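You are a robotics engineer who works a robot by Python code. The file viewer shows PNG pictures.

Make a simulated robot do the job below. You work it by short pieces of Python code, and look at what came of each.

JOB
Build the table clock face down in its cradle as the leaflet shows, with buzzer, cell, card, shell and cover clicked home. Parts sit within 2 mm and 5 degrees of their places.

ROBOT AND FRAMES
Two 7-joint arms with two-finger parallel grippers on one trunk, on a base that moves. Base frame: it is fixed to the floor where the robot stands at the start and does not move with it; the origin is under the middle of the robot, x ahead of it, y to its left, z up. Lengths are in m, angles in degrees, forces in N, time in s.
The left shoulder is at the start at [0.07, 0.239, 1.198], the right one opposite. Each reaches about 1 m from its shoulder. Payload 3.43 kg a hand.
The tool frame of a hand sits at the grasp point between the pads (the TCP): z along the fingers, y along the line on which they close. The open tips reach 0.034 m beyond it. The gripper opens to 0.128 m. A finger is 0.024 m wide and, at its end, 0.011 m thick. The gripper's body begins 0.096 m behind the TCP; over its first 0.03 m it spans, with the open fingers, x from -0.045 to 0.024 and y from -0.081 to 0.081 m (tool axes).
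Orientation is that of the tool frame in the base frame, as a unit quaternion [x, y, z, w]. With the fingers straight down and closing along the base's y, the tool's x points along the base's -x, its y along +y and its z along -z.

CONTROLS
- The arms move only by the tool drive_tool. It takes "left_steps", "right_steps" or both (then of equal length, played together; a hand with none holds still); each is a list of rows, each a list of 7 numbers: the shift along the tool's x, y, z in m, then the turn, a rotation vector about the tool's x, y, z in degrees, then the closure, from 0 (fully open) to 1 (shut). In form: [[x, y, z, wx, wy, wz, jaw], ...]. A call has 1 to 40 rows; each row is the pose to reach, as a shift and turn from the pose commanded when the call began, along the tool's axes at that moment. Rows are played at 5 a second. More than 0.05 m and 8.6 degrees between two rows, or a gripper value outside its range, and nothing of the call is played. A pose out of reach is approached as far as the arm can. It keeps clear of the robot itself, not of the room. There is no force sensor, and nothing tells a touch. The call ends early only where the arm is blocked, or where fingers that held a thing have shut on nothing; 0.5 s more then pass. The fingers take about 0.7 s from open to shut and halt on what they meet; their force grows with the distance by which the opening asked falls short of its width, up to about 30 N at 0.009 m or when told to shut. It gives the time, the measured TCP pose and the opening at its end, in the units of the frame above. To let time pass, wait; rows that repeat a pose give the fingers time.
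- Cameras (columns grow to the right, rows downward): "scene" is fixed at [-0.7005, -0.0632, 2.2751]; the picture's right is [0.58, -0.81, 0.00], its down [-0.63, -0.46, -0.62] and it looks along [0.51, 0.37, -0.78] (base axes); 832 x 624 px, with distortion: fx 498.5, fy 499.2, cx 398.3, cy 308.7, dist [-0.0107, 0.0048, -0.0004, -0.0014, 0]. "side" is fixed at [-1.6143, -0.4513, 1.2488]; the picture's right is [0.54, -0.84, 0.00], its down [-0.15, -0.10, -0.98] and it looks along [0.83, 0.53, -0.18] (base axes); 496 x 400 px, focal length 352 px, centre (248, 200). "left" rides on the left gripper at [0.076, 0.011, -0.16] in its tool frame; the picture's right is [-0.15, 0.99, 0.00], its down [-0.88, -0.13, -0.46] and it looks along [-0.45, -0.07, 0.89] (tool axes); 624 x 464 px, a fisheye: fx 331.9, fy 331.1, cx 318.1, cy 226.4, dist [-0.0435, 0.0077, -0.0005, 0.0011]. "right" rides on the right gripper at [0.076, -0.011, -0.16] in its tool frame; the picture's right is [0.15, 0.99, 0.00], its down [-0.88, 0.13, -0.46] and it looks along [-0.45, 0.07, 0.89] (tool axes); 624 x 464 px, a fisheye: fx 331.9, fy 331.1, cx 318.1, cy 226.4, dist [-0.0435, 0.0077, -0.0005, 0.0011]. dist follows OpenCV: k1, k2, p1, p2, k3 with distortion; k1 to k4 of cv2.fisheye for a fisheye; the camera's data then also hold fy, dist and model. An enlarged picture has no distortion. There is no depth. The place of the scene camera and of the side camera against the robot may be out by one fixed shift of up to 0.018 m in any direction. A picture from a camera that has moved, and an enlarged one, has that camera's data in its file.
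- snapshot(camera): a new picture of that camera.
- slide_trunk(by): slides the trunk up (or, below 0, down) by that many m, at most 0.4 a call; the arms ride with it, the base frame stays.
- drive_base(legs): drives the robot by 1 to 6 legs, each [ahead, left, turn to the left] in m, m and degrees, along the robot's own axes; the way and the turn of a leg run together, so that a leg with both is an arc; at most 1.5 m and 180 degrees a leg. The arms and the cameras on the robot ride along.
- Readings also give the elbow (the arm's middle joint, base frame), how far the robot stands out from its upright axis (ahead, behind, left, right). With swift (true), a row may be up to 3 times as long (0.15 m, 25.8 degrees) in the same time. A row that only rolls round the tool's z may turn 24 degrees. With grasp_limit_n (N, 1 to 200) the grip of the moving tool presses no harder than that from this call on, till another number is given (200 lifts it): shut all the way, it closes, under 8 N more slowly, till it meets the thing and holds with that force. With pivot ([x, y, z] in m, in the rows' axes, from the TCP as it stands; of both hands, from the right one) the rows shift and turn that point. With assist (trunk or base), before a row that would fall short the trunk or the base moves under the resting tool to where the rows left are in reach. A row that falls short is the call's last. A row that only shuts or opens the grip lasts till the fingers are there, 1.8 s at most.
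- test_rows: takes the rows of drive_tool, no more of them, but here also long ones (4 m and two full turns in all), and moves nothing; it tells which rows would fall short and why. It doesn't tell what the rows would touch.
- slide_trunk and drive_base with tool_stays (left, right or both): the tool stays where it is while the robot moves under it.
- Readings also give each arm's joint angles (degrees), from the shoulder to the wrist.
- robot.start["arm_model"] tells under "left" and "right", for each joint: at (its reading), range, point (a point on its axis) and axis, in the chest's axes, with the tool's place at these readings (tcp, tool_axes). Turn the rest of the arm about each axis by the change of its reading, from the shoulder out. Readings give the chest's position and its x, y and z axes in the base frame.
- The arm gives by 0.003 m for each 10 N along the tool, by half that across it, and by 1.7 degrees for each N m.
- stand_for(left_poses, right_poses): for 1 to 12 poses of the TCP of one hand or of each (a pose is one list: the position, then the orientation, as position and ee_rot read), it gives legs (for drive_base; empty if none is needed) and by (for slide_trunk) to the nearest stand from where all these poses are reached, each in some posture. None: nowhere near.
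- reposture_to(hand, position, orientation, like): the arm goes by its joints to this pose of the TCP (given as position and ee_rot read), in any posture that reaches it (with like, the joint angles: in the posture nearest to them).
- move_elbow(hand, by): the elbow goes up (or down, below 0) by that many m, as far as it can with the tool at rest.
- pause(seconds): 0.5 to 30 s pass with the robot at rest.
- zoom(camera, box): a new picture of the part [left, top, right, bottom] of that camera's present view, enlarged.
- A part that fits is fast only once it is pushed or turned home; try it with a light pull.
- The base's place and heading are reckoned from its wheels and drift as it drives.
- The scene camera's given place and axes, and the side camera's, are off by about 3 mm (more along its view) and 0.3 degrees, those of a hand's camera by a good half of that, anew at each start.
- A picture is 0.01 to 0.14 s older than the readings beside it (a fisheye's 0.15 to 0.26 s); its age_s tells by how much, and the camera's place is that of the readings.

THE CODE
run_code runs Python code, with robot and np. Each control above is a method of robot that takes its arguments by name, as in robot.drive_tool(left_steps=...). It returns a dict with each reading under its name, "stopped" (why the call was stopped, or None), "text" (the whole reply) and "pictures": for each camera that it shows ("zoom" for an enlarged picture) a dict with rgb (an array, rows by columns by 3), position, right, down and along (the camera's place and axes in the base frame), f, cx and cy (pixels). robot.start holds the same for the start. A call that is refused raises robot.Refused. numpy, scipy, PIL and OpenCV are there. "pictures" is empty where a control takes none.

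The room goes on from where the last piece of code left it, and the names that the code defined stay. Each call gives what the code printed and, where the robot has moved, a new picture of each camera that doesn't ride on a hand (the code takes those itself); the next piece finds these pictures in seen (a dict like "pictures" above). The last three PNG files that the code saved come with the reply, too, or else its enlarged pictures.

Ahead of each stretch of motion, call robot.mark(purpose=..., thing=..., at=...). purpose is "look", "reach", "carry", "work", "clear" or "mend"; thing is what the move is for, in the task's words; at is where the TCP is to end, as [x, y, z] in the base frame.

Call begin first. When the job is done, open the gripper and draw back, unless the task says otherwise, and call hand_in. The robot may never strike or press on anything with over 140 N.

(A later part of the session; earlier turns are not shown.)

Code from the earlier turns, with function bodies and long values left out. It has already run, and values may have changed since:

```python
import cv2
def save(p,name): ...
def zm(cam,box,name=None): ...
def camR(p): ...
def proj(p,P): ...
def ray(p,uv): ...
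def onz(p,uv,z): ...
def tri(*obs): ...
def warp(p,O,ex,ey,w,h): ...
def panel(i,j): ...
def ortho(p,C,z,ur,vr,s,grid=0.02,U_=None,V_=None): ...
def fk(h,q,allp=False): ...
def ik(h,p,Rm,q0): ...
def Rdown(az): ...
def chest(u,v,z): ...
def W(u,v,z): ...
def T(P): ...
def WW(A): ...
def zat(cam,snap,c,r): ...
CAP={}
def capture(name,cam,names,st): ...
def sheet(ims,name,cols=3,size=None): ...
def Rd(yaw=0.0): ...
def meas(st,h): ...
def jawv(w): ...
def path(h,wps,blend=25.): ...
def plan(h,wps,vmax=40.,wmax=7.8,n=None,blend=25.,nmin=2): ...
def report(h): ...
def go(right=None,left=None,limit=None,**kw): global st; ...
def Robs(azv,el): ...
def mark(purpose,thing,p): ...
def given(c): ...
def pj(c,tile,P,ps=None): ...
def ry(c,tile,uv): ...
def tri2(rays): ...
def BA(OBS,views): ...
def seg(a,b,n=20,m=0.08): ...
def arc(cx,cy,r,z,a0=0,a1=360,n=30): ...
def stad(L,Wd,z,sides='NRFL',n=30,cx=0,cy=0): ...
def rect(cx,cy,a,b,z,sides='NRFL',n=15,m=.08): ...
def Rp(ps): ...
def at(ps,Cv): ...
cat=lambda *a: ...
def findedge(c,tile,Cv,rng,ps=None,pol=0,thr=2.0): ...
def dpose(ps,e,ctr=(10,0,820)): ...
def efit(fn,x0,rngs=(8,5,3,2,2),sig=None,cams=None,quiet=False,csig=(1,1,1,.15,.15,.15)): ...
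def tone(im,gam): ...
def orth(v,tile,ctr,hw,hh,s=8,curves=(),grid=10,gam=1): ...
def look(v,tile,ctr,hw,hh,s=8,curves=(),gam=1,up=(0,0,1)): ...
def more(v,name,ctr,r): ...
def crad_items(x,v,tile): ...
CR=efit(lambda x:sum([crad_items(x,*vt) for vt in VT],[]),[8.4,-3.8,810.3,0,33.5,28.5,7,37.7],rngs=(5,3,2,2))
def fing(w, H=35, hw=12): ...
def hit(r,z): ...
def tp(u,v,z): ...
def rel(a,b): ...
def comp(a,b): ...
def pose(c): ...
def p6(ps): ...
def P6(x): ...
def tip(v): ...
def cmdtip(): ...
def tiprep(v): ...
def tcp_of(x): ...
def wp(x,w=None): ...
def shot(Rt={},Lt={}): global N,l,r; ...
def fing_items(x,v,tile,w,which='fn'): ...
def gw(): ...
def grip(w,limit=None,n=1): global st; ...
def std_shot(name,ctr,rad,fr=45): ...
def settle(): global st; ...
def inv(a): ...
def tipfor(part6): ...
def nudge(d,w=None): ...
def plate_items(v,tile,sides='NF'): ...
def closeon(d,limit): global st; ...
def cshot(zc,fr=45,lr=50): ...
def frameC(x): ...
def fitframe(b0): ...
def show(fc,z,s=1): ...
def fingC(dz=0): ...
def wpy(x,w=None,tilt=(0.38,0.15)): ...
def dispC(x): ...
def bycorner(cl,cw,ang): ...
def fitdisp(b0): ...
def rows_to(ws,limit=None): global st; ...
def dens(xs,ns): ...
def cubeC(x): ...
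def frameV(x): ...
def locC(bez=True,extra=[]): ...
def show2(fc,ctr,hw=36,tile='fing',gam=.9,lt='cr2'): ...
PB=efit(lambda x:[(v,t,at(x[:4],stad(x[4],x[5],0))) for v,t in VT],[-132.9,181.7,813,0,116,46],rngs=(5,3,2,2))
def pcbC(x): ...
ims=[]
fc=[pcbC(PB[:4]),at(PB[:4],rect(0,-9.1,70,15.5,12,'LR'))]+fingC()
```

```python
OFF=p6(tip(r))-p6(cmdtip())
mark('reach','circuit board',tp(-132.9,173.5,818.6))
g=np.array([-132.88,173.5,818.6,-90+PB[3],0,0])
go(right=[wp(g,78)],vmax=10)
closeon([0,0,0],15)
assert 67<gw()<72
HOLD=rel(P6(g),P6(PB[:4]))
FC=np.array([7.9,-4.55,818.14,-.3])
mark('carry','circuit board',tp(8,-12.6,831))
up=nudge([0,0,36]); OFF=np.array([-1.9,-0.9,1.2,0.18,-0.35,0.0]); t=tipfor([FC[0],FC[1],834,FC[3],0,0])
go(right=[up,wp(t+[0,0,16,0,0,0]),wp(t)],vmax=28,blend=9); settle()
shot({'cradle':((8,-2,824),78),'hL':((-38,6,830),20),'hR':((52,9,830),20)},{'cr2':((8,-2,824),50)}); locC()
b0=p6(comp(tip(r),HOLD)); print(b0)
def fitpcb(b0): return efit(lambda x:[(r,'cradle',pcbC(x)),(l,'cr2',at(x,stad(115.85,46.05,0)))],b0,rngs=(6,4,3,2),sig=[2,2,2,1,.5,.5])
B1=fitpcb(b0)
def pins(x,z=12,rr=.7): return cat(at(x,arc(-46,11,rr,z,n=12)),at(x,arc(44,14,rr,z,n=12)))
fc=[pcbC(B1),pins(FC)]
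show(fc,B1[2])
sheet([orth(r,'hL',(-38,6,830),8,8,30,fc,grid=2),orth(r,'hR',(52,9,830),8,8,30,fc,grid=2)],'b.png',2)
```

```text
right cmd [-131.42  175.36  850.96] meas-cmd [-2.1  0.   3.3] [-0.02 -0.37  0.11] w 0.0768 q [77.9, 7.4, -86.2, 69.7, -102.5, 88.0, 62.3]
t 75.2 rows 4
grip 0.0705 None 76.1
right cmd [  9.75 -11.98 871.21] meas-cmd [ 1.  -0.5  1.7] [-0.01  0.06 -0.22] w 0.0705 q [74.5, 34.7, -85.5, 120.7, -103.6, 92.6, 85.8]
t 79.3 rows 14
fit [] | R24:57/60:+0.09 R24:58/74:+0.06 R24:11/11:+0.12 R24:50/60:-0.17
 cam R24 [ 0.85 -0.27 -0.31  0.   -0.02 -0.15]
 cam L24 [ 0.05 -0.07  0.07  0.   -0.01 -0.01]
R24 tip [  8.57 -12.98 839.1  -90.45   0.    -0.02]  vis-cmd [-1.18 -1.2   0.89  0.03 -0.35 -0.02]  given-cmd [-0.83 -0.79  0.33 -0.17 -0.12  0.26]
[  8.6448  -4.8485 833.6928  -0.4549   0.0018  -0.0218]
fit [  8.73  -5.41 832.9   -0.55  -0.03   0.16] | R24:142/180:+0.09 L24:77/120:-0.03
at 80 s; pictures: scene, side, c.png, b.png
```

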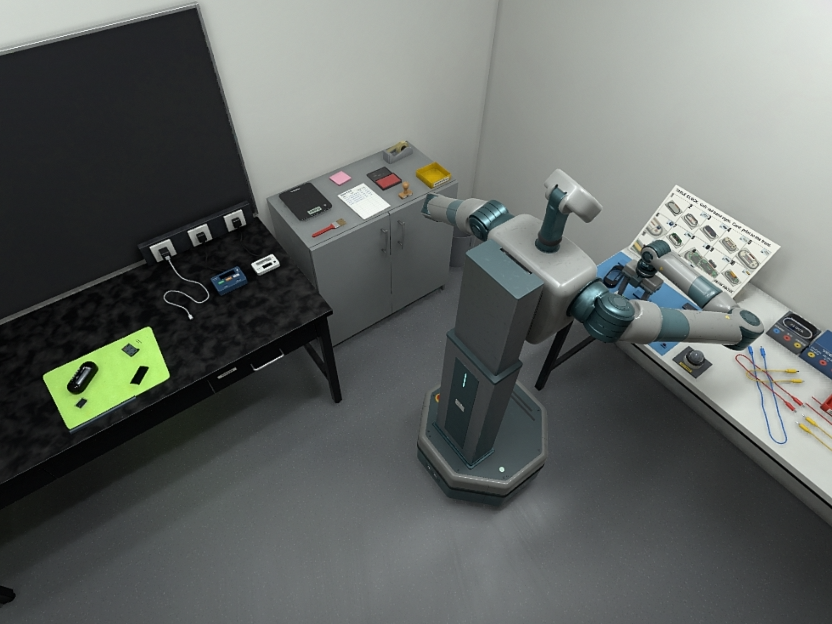

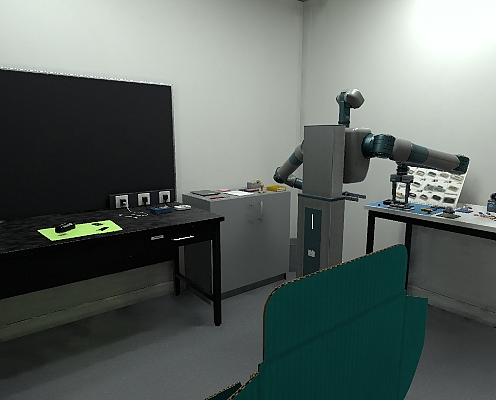

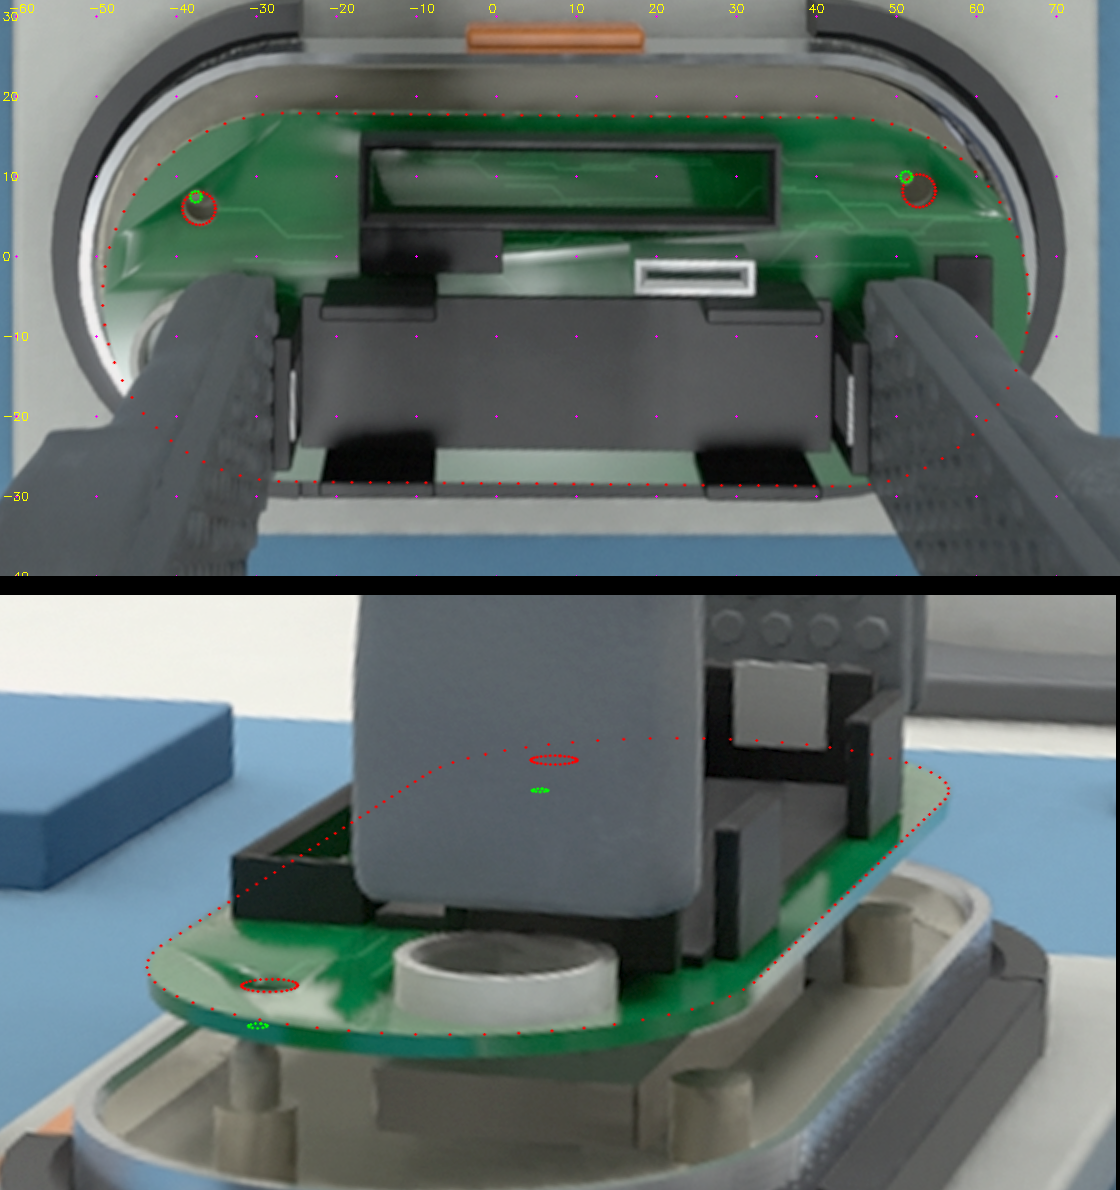

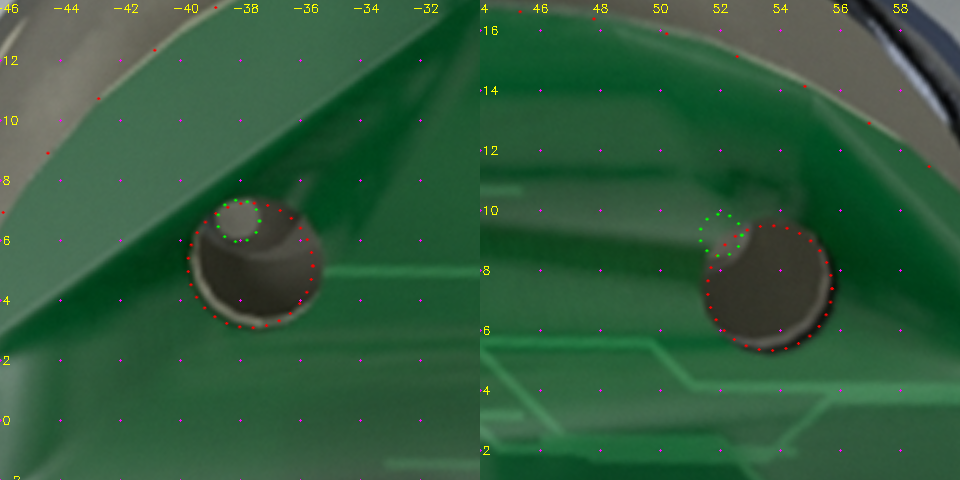

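```python
HOLD=rel(tip(r),P6(B1+[.07,.06,0,0,0,0])); OFF=p6(tip(r))-p6(cmdtip())
xs=[(7.95,-4.55,832,-.3,0,0),(7.95,-4.55,828,-.3,0,0),(8.5,-4.2,825.9,-.1,0,0)]
rows_to(dens([tipfor(x) for x in xs],[2,3,3])); settle()
shot({'cradle':((8,-2,824),78),'hL':((-38,6,826),20),'hR':((52,9,826),20)},{'cr2':((8,-2,824),50)}); locC()
b0=p6(comp(tip(r),HOLD)); print(b0); B1=fitpcb(b0)
fc=[pcbC(B1),pins(FC,11.3)]
show(fc,B1[2])
```

```text
right cmd [  9.4  -10.86 864.2 ] meas-cmd [-1.2 -1.4  1.4] [-0.04  0.22 -0.19] w 0.0705 q [74.0, 34.5, -85.8, 120.1, -104.4, 92.2, 85.0]
fit [] | R25:60/60:+0.21 R25:61/74:+0.08 R25:12/12:+0.08 R25:51/60:-0.24
 cam R25 [-0.54  0.4  -0.07  0.01  0.07 -0.03]
 cam L25 [-0.01 -0.   -0.07 -0.    0.    0.  ]
R25 tip [  7.51 -11.39 831.99 -90.03   0.05  -0.12]  vis-cmd [-1.98 -0.76  0.78 -0.   -0.34  0.05]  given-cmd [-0.51 -1.13 -0.37 -0.06 -0.27  0.19]
[  7.6949  -3.757  825.794   -0.127    0.013    0.0674]
fit [  7.69  -3.81 825.79  -0.16  -0.1    0.09] | R25:126/180:-0.10 L25:74/120:+0.12
at 82 s; pictures: scene, side, c.png
```

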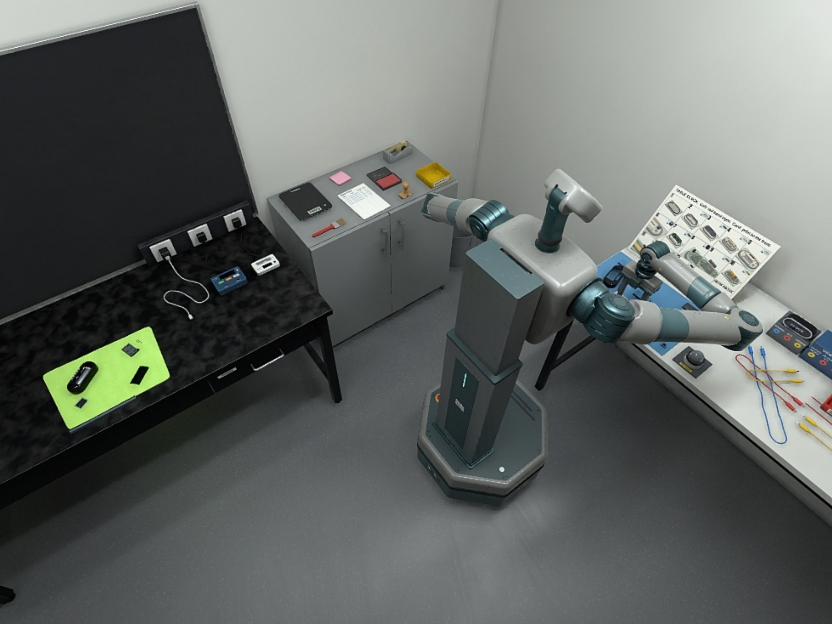

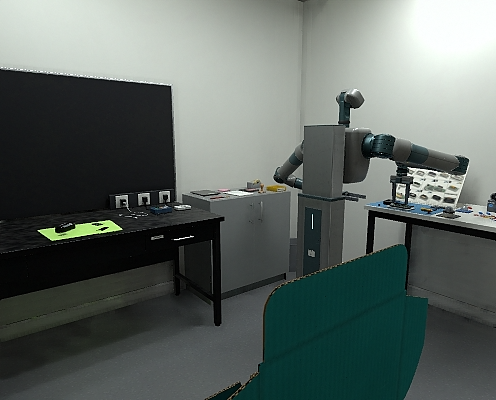

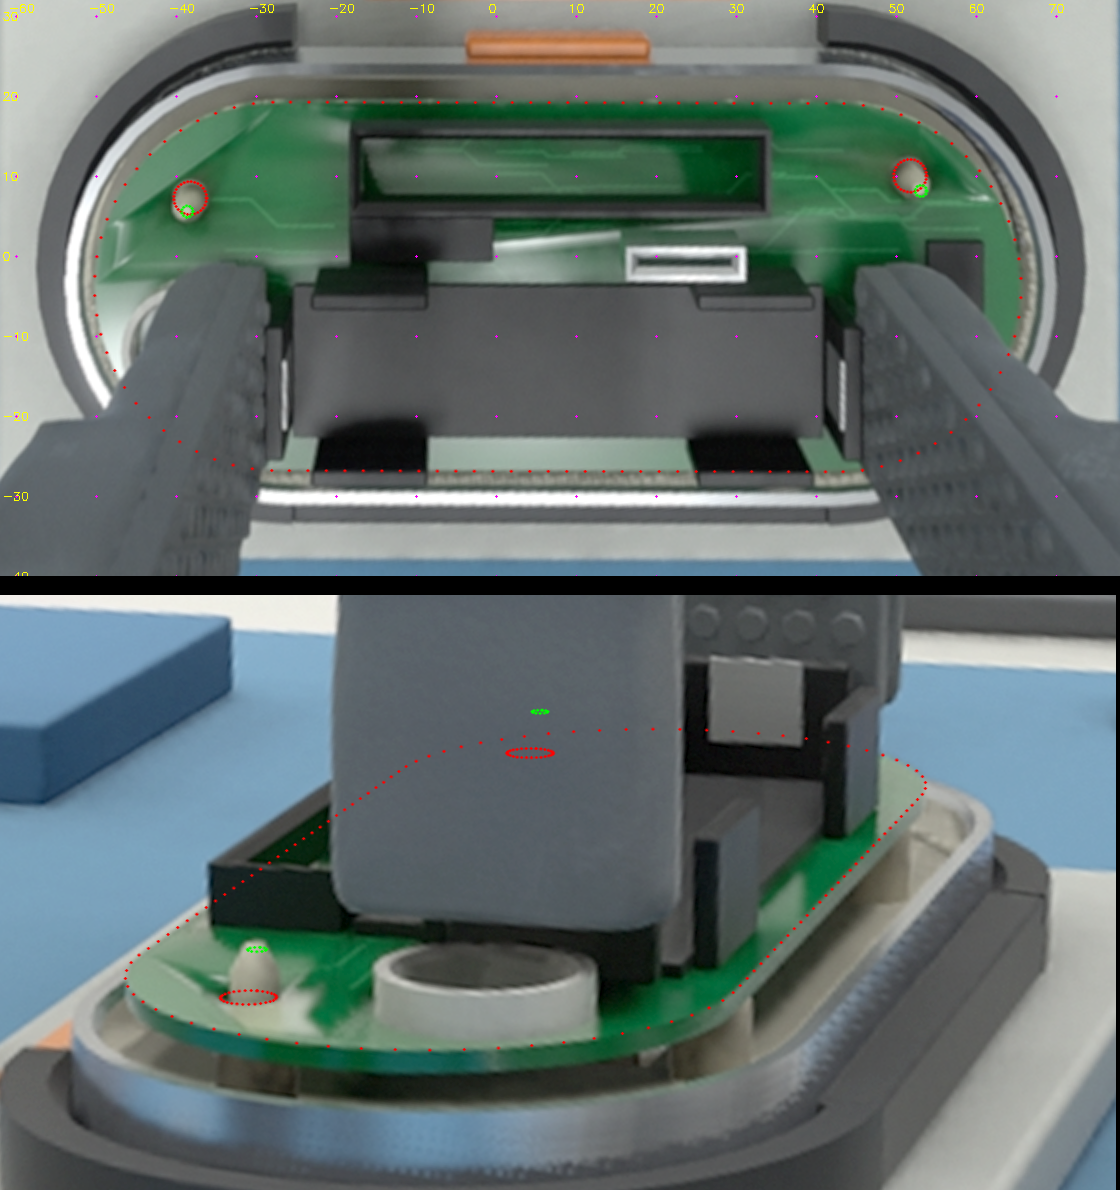

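```python
rows_to([nudge([.6,-.15,0,.05]),nudge([1.0,-.25,0,.08])])
mark('clear','circuit board',tp(8.5,-11.6,855))
grip(77)
more(l,'buz',(-118,-38,810),30)
def buzC(x,rr=6): return cat(at(x,arc(0,0,rr,0)),at(x,arc(0,0,1.2,0,n=12)))
BU=efit(lambda x:[(v,t,buzC(np.r_[x[:3],0],x[3])) for v,t in[('L0','cradle'),('R0','buz'),(l,'buz')]],[-118.16,-37.56,814.64,6],rngs=(4,3,2))
OFF=np.array([-2.0,-0.5,0.9,0.08,-.35,-.03])
mark('reach','buzzer',tp(BU[0]-3.5,BU[1],809.6))
go(right=[nudge([0,0,24]),nudge([-15,-3,28,10],70),wp((BU[0]-3.5,BU[1],848,-3),24),wp((BU[0]-3.5,BU[1],820,0),22)],vmax=35,blend=10); settle()
shot({'buz':((BU[0],BU[1],812),28),'shell':((-123,90,823),75),'cradle':((-20,-2,820),70)},{'cr2':((8,-2,824),50),'buz':((-118,-38,815),30)})
efit(lambda x:[(r,'buz',buzC(np.r_[BU[:3],0],BU[3]))],[],rngs=(20,12,8,5,3,2),cams=[r],csig=(2,2,.4,.1,.1,.1))
efit(lambda x:crad_items(CR,l,'cr2')[2:3],[],rngs=(3,2),cams=[l],csig=(.2,.2,.2,.02,.02,.02))
tiprep(r)
PC=efit(lambda x:[(l,'cr2',at(x,stad(115.85,46.05,0)))],[8.6,-4.05,825.75,-.08],rngs=(4,3,2),sig=[.3,1,1,.2])
fc=[buzC(np.r_[BU[:3],0],BU[3]),pcbC(PC)]+fingC()
sheet([orth(r,'buz',BU[:3],25,20,11,fc,gam=.7),look(l,'buz',BU[:3],25,20,11,fc+[arc(BU[0],BU[1],BU[3],803.3)],gam=.7),look(l,'cr2',(8,-4,825),44,35,6.25,fc,gam=.7),orth(r,'shell',(-123,90,824),88,70,3.1,gam=.6)],'c.png',2)
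```

```text
right cmd [ 10.4  -11.11 864.2 ] meas-cmd [-0.8 -0.4  2.2] [-0.04  0.22 -0.27] w 0.0705 q [73.9, 34.6, -85.8, 120.2, -104.4, 92.1, 84.9]
grip 0.0766 None 83.5
fit [-116.85  -37.56  814.19    5.41] | L0:17/42:-0.79 R0:39/42:+0.04 L25:37/42:+0.08
right cmd [-118.34  -37.27  852.1 ] meas-cmd [-1.5 -1.6  0.8] [-0.03  0.02 -0.3 ] w 0.0227 q [78.1, 16.8, -94.0, 114.6, -104.0, 88.1, 8.8]
t 87.2 rows 16
fit [] | R26:15/42:-0.17
 cam R26 [-0.04 -0.39 -0.02 -0.    0.   -0.  ]
fit [] | L26:25/58:+0.00
 cam L26 [-0.01  0.03 -0.02  0.    0.    0.  ]
R26 tip [-120.41  -37.96  819.97   -0.     -0.      0.  ]  vis-cmd [-2.05 -0.9   0.87  0.08 -0.35 -0.03]  given-cmd [-0.92 -0.29 -1.7   0.25 -0.25 -0.11]
fit [  8.62  -4.15 825.86  -0.11] | L26:21/120:+0.23
at 88 s; pictures: scene, side, c.png
```

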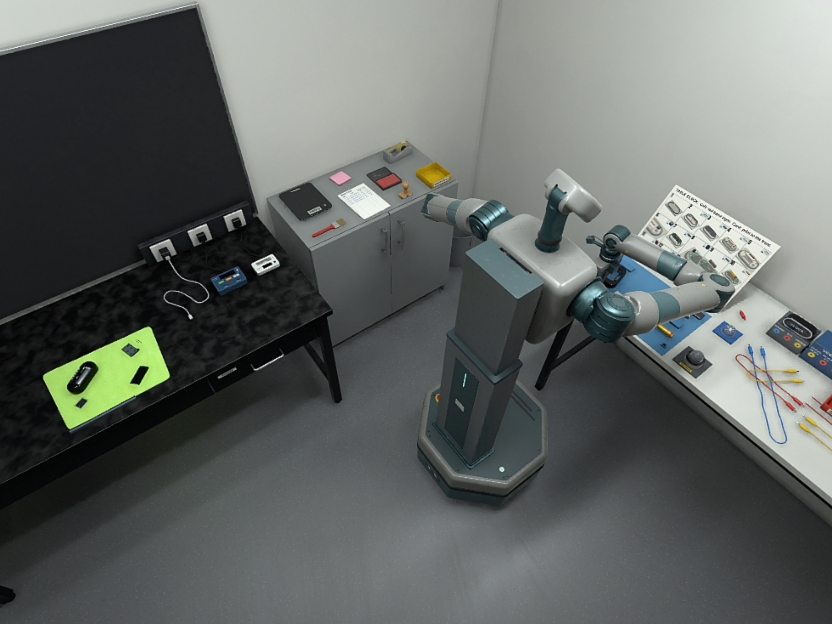

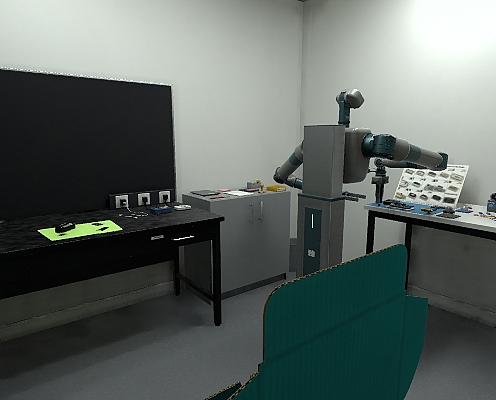

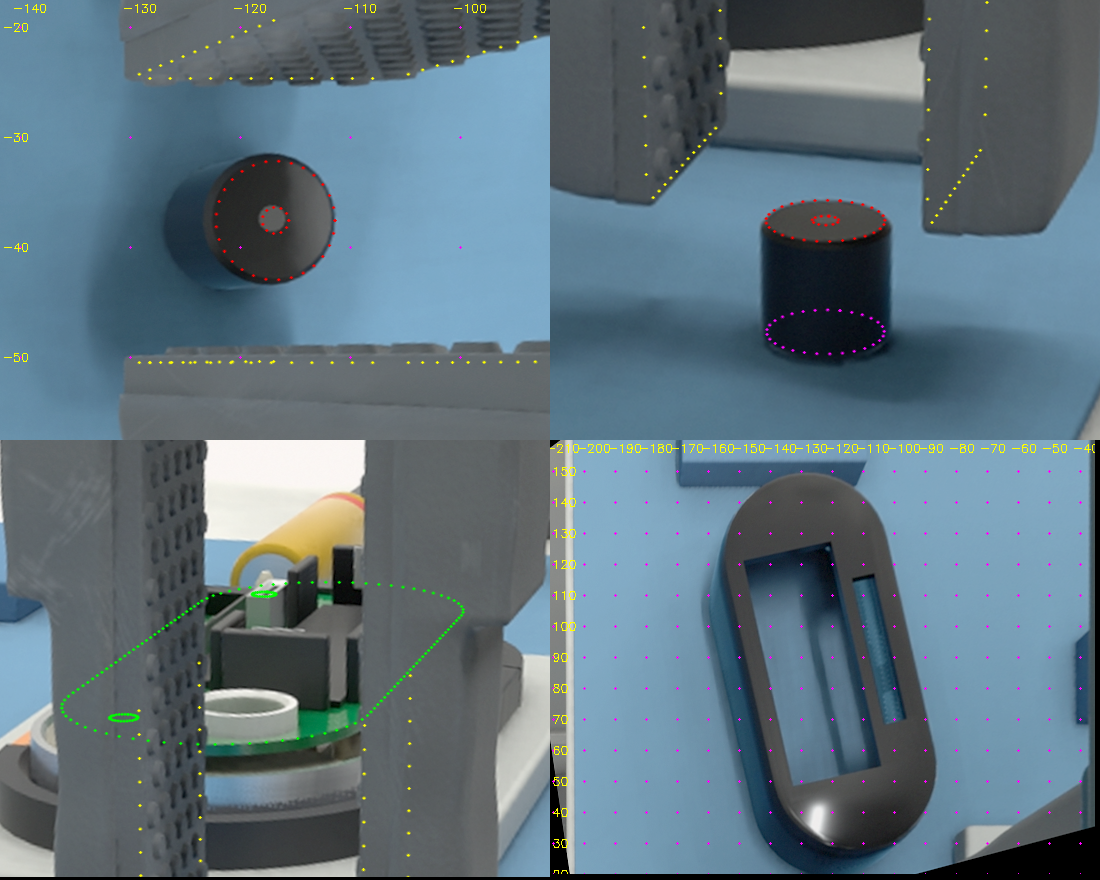

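```python
RG=efit(lambda x:[(v,t,at(PB[:4],cat(arc(x[0],x[1],x[3],x[2]),arc(x[0],x[1],x[4],x[2]-.5)))) for v,t in[('L0','pcb'),('L14','pcbL'),('R23','pcb')]],[-46,-7,3.7,8.1,6.4],rngs=(5,3,2))
OFF=p6(tip(r))-p6(cmdtip())
g=np.array([BU[0]-3.5,BU[1],809.7,0,0,0])
go(right=[wp(g,19)],vmax=10)
closeon([0,0,0],200)
assert 9<gw()<13
HOLD=rel(P6(g),P6(np.r_[BU[:3],0]))
mark('carry','buzzer',tp(-41,-11,832.5))
rc=at(PC,RG[:3])
up=nudge([0,0,36]); OFF=np.array([-1.7,-0.65,1.0,0.08,-0.38,-0.05]); t=tipfor([rc[0],rc[1],rc[2]+2.5+11.5,0,0,0])
go(right=[up,wp(t+[0,0,9,0,0,0]),wp(t)],vmax=28,blend=9); settle()
def bshot(): shot({'cradle':((0,-2,824),80),'fing':((-38,-10,833),25)},{'cr2':((8,-2,824),50),'near':((-38,-10,833),30)}); locC()
bshot()
def pcbD(x): return cat(at(x,stad(115.85,46.05,0)),at(x,arc(RG[0],RG[1],RG[3],RG[2])))
def fitpcb(b0,sig=[1,1,1,1,.5,.5]): return efit(lambda x:[(r,'cradle',pcbD(x)),(l,'cr2',pcbD(x))],np.r_[b0,np.zeros(6-len(b0))],rngs=(6,4,3,2),sig=sig)
PC=fitpcb(PC); rc=at(PC,RG[:3]); print('ring',rc)
b0=p6(comp(tip(r),HOLD)); print(b0)
def sil(v,c,rr,z0,z1):
    o=pose(CAP[v])[0]; d=np.array(c[:2])-o[:2]; d/=np.linalg.norm(d); n=np.array([-d[1],d[0]])*rr
    return cat(*[seg((c[0]+s*n[0],c[1]+s*n[1],z0),(c[0]+s*n[0],c[1]+s*n[1],z1),10) for s in(1,-1)])
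def fitbuz(b0): return efit(lambda x:[(r,'fing',cat(arc(x[0],x[1],1.15,x[2],n=20),arc(x[0],x[1],6,x[2]-.6,-60,60))),(l,'near',cat(arc(x[0],x[1],1.15,x[2],n=20),arc(x[0],x[1],5.5,x[2],-50,50),sil(l,x,6,x[2]-7,x[2]-5)))],b0[:3],rngs=(8,5,3,2),sig=[2,2,2])
B1=fitbuz(b0)
show2([buzC(np.r_[B1,0],5.5),pcbD(PC),arc(B1[0],B1[1],6,B1[2]-11.5)],np.array([rc[0],rc[1],834]),20,lt='near',gam=.7)
```

```text
fit [-45.96  -6.92   3.27   8.01   6.26] | L0:49/60:-0.10 L14:44/60:+0.15 R23:35/60:+0.13
right cmd [-118.28  -36.87  841.83] meas-cmd [-0.7 -0.7  1.1] [-0.17 -0.16  0.11] w 0.0199 q [77.3, 16.7, -94.6, 113.9, -104.8, 87.6, 7.9]
t 88.9 rows 4
grip 0.0106 None 89.5
right cmd [-39.12 -10.55 870.64] meas-cmd [-1.2 -0.6  1.7] [-0.02  0.26  0.12] w 0.0106 q [79.8, 27.9, -92.1, 117.6, -101.8, 87.8, -0.1]
t 91.6 rows 8
fit [] | R27:18/60:+0.15 R27:8/64:-0.13 R27:21/22:+0.10 R27:18/60:-0.30
 cam R27 [ 0.34  0.17 -0.48 -0.    0.03  0.09]
 cam L27 [-0.   -0.02 -0.04 -0.    0.   -0.  ]
R27 tip [-40.63 -10.71 838.12   0.09  -0.     0.03]  vis-cmd [-1.47 -0.38  0.48  0.17 -0.38 -0.02]  given-cmd [-1.12 -0.7   0.6   0.25 -0.09  0.1 ]
fit [  8.69  -3.98 825.83  -0.07  -0.1    0.03] | R27:30/150:+0.07 L27:91/150:-0.05
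ring [-37.2756 -10.8412 829.1422]
[-37.1239 -10.7029 842.6141   0.0927  -0.005    0.0262]
fit [-37.47 -10.49 842.79] | R27:44/50:-0.13 L27:27/70:-0.44
at 92 s; pictures: scene, side, c.png
```

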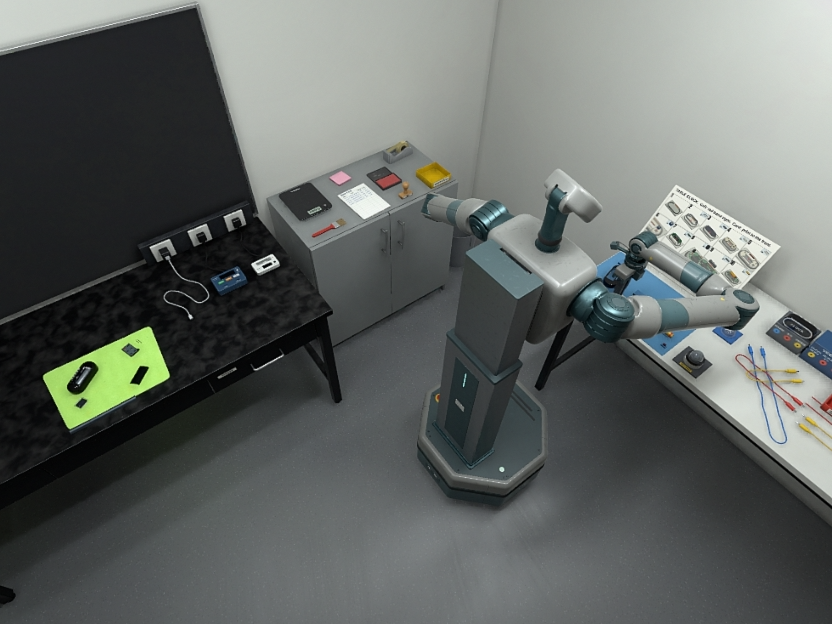

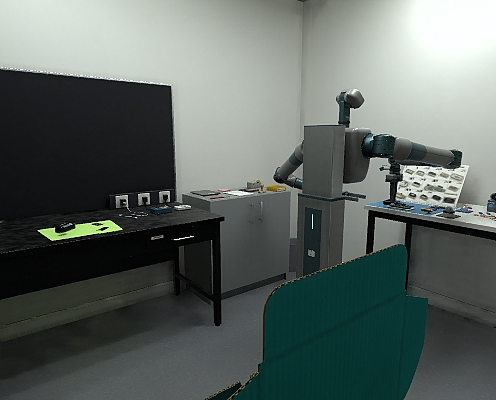

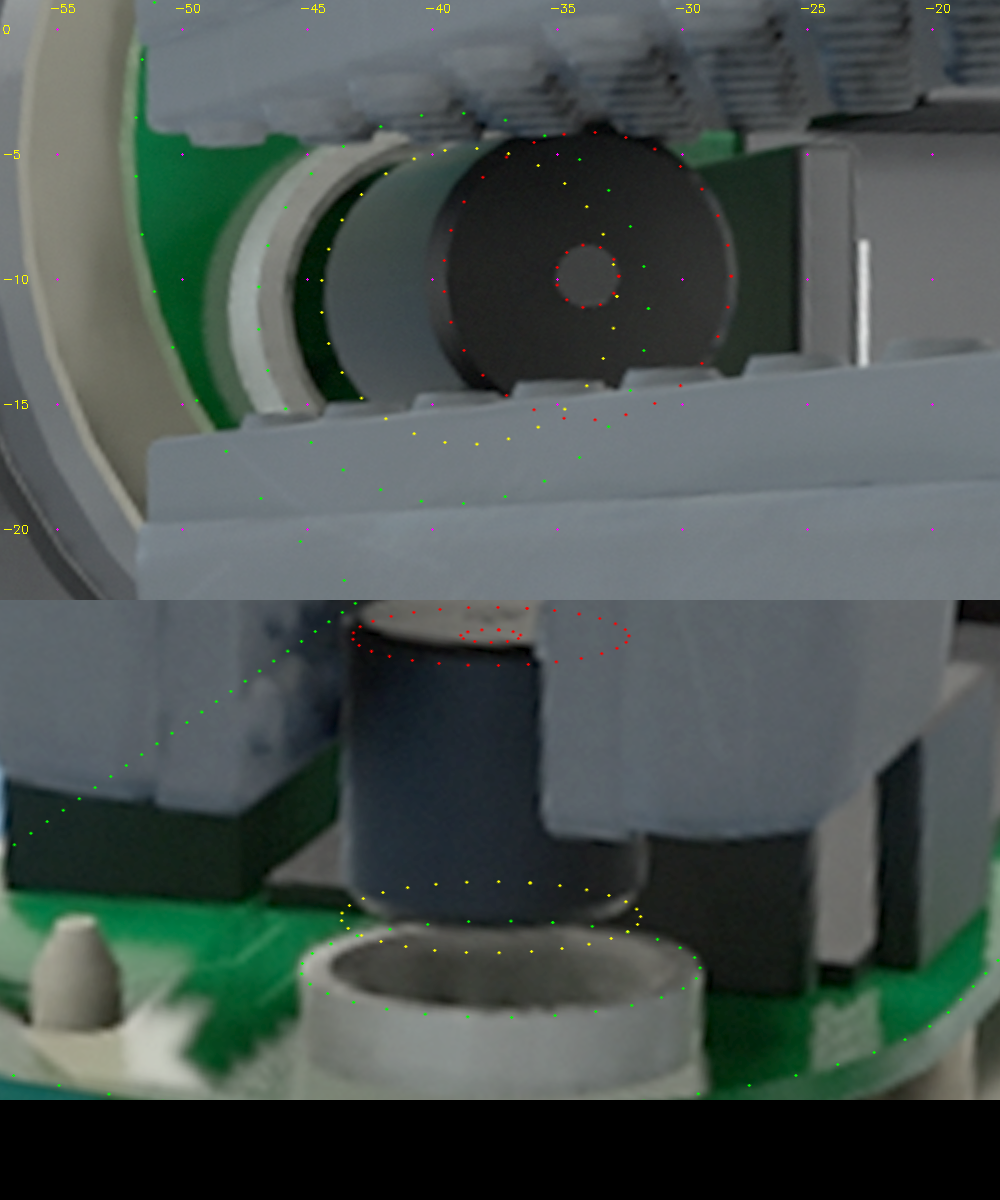

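```python
B1=np.array([-37.8,-10.75,843.6]); HOLD=rel(tip(r),P6(np.r_[B1,0])); OFF=p6(tip(r))-p6(cmdtip())
rows_to([nudge([.5,-.08,-1.2]),nudge([.55,-.08,-2.4]),nudge([.55,-.08,-3.6]),nudge([.55,-.08,-4.6]),nudge([.55,-.08,-5.4])]); settle()
def bcheck():
    global PC,B1
    bshot(); PC=fitpcb(PC,[1,1,1,1,2,2]); rc=at(PC,RG[:3]); b0=p6(comp(tip(r),HOLD)); print('ring',rc,'pred',b0)
    B1=efit(lambda x:[(r,'fing',cat(arc(x[0],x[1],1.15,x[2],n=20),arc(x[0],x[1],6,x[2]-.6,-60,60))),(l,'near',cat(arc(x[0],x[1],5.5,x[2],120,195),sil(l,x,6,x[2]-7,x[2]-2)[:10]))],b0[:3],rngs=(5,3,2),sig=[2,2,2])
    fc=[buzC(np.r_[B1,0],5.5),pcbD(PC)]
    sheet([orth(r,'fing',(-37,-11,834),20,10,25,fc,gam=.7,grid=5),look(l,'near',(-37,-11,832),20,10,25,fc,gam=.7),look(l,'cr2',(8,-4,828),42,21,11.9,fc,gam=.7)],'c.png',1)
bcheck()
```

```text
right cmd [-38.57 -10.63 865.24] meas-cmd [-2.5 -1.7  0.1] [-0.02  0.26  0.12] w 0.0106 q [79.3, 27.9, -92.4, 117.5, -102.4, 87.6, -0.1]
fit [] | R28:18/60:+0.05 R28:10/65:-0.02 R28:21/22:+0.30 R28:17/60:-0.09
 cam R28 [-0.29 -0.29  0.23  0.   -0.    0.05]
 cam L28 [ 0.01  0.    0.03  0.   -0.    0.  ]
R28 tip [-40.36 -11.   832.96   0.14  -0.     0.02]  vis-cmd [-1.76 -0.59  0.72  0.22 -0.38 -0.03]  given-cmd [-1.6  -0.22  0.08  0.26 -0.09  0.04]
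fit [  8.74  -3.93 825.83  -0.06  -0.04  -0.  ] | R28:33/150:+0.04 L28:92/150:+0.00
ring [-37.2312 -10.8085 829.1004] pred [-37.535  -11.0401 838.4361   0.0496   0.0023  -0.0038]
fit [-37.69 -10.89 838.75] | R28:44/50:+0.03 L28:33/40:+0.00
at 94 s; pictures: scene, side, c.png
```

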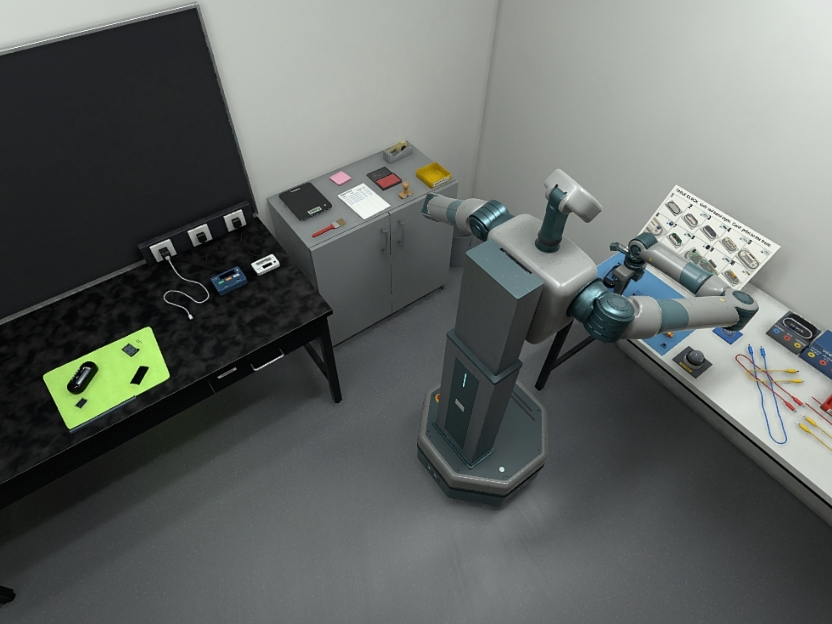

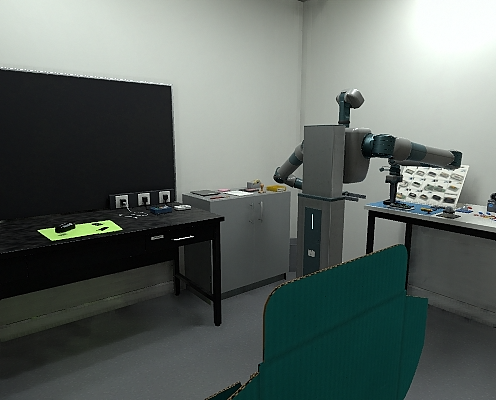

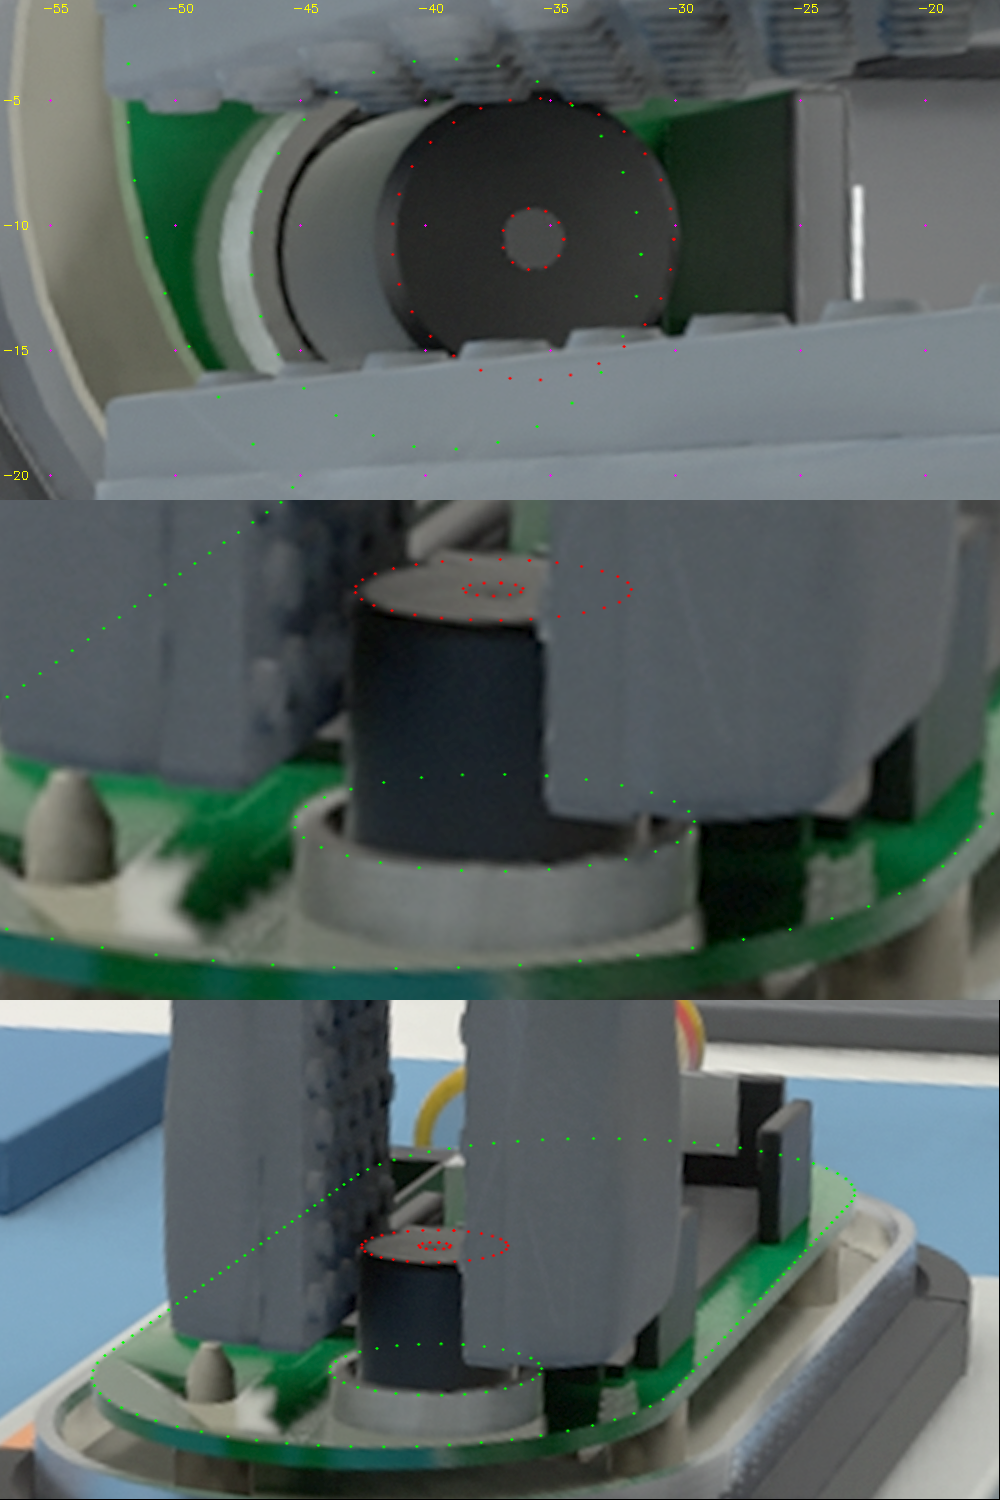

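```python
mark('work','buzzer',tp(-40.4,-11,831.3))
rows_to([nudge([.15,0,-.9]),nudge([.25,0,-1.7]),nudge([.25,0,-2.4])]); settle()
OFF[2]+=0.5
bcheck()
```

```text
right cmd [-38.32 -10.63 862.84] meas-cmd [-0.8 -1.4  3.3] [-0.02  0.26  0.12] w 0.0106 q [79.2, 28.0, -92.5, 117.4, -102.5, 87.5, -0.2]
fit [] | R29:19/60:+0.04 R29:9/65:+0.03 R29:20/22:+0.22 R29:17/60:-0.01
 cam R29 [-0.02 -0.29  0.57  0.01 -0.03  0.03]
 cam L29 [ 0.03 -0.11 -0.01 -0.   -0.   -0.01]
R29 tip [-39.74 -11.01 831.44   0.12   0.01  -0.01]  vis-cmd [-1.39 -0.6   1.6   0.2  -0.37 -0.06]  given-cmd [-0.99 -0.75  0.48  0.17 -0.25  0.1 ]
fit [  8.94  -4.09 825.8   -0.1    0.09  -0.18] | R29:25/150:+0.11 L29:83/150:-0.06
ring [-37.0456 -10.9395 828.9118] pred [-36.9197 -11.0536 836.9204   0.0251   0.0108  -0.0327]
fit [-37.12 -10.92 837.36] | R29:40/50:+0.02 L29:36/40:+0.02
at 95 s; pictures: scene, side, c.png
```

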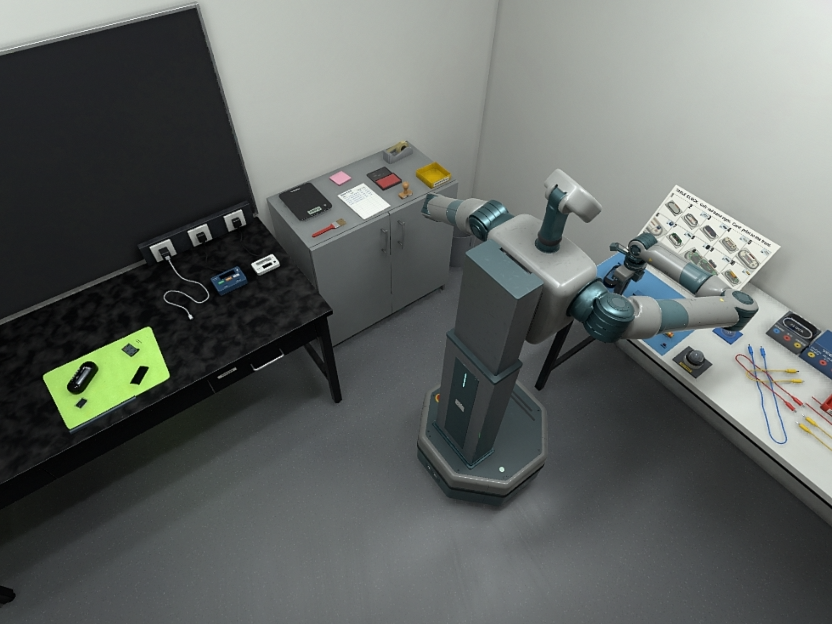

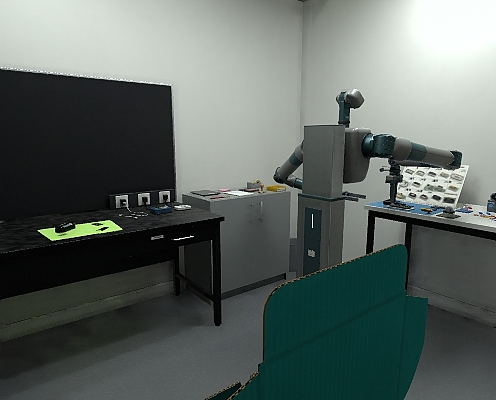

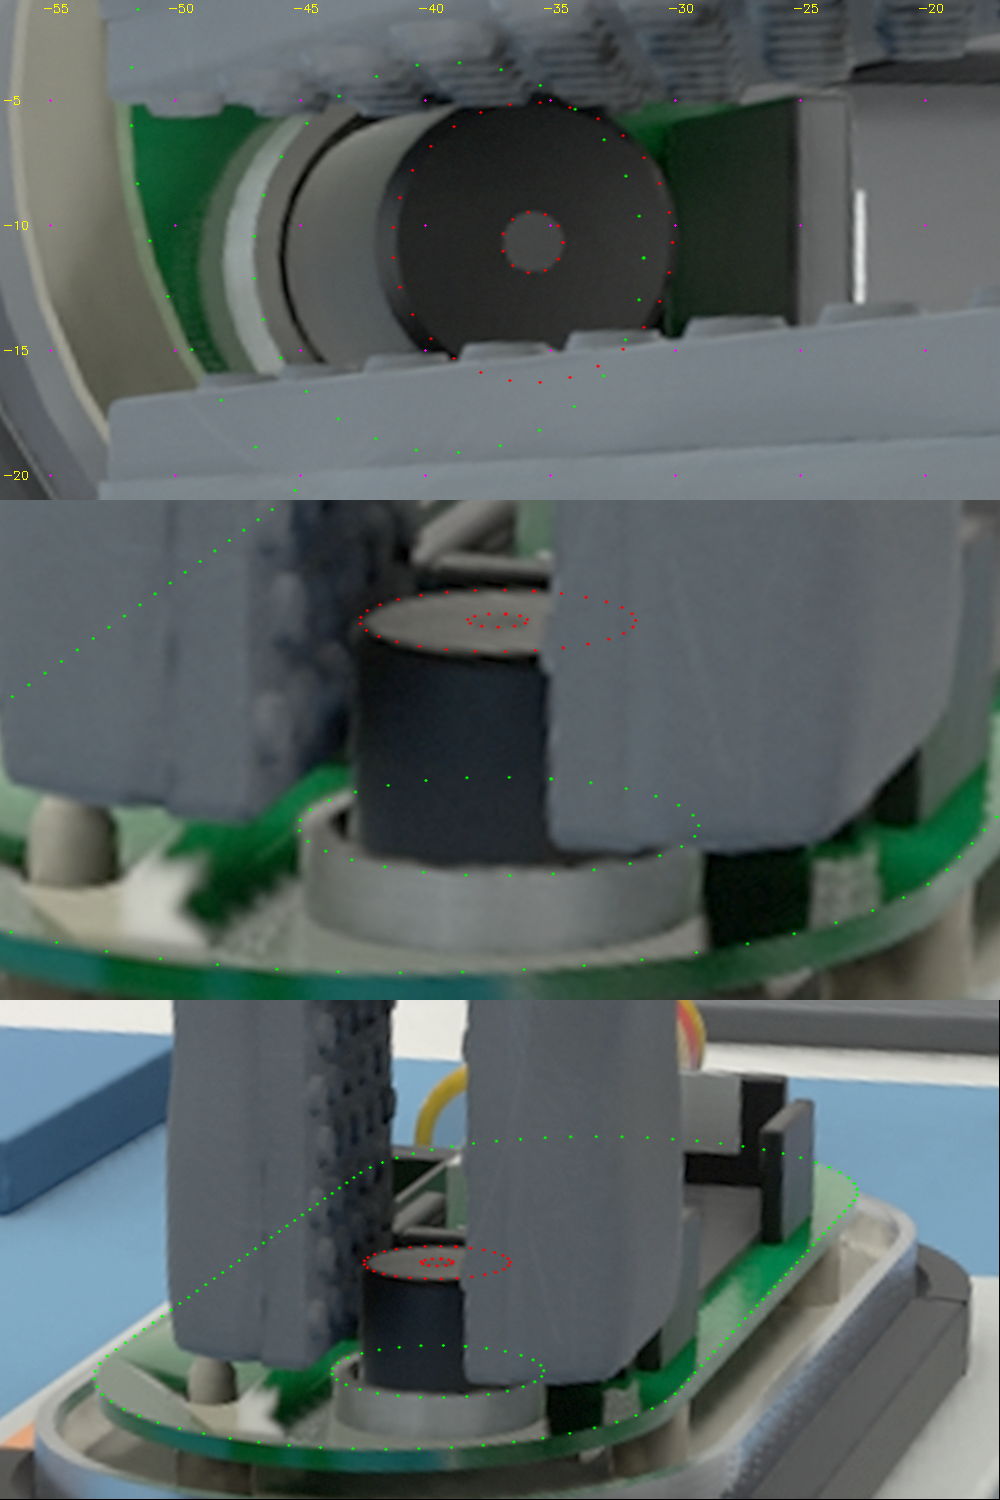

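```python
rows_to([nudge([-.1,0,-1]),nudge([-.2,0,-1.9]),nudge([-.3,0,-2.7])]); settle()
OFF[2]=4.1; OFF[0]=-1.2
bcheck()
```

```text
right cmd [-38.62 -10.63 860.14] meas-cmd [-0.7 -1.2  5.7] [-0.09  0.16  0.12] w 0.0106 q [79.1, 27.9, -92.5, 117.3, -102.6, 87.5, -0.3]
fit [] | R30:19/60:+0.04 R30:9/65:-0.07 R30:22/22:+0.26 R30:18/60:-0.25
 cam R30 [-0.21 -0.02 -0.01  0.01  0.01  0.06]
 cam L30 [ 0.03 -0.09  0.01 -0.   -0.   -0.01]
R30 tip [-40.12 -10.69 831.22   0.15   0.01   0.04]  vis-cmd [-1.47 -0.28  4.08  0.23 -0.37 -0.01]  given-cmd [-1.02 -0.36  2.75  0.18 -0.18  0.05]
fit [  8.75  -4.03 825.78  -0.78   0.47  -0.76] | R30:27/150:+0.25 L30:62/150:+0.02
ring [-37.3365 -10.3477 828.3901] pred [-37.2951 -10.7321 836.6971   0.0569   0.0136   0.0128]
fit [-37.37 -10.56 836.82] | R30:42/50:-0.24 L30:32/40:+0.03
at 96 s; pictures: scene, side, c.png
```

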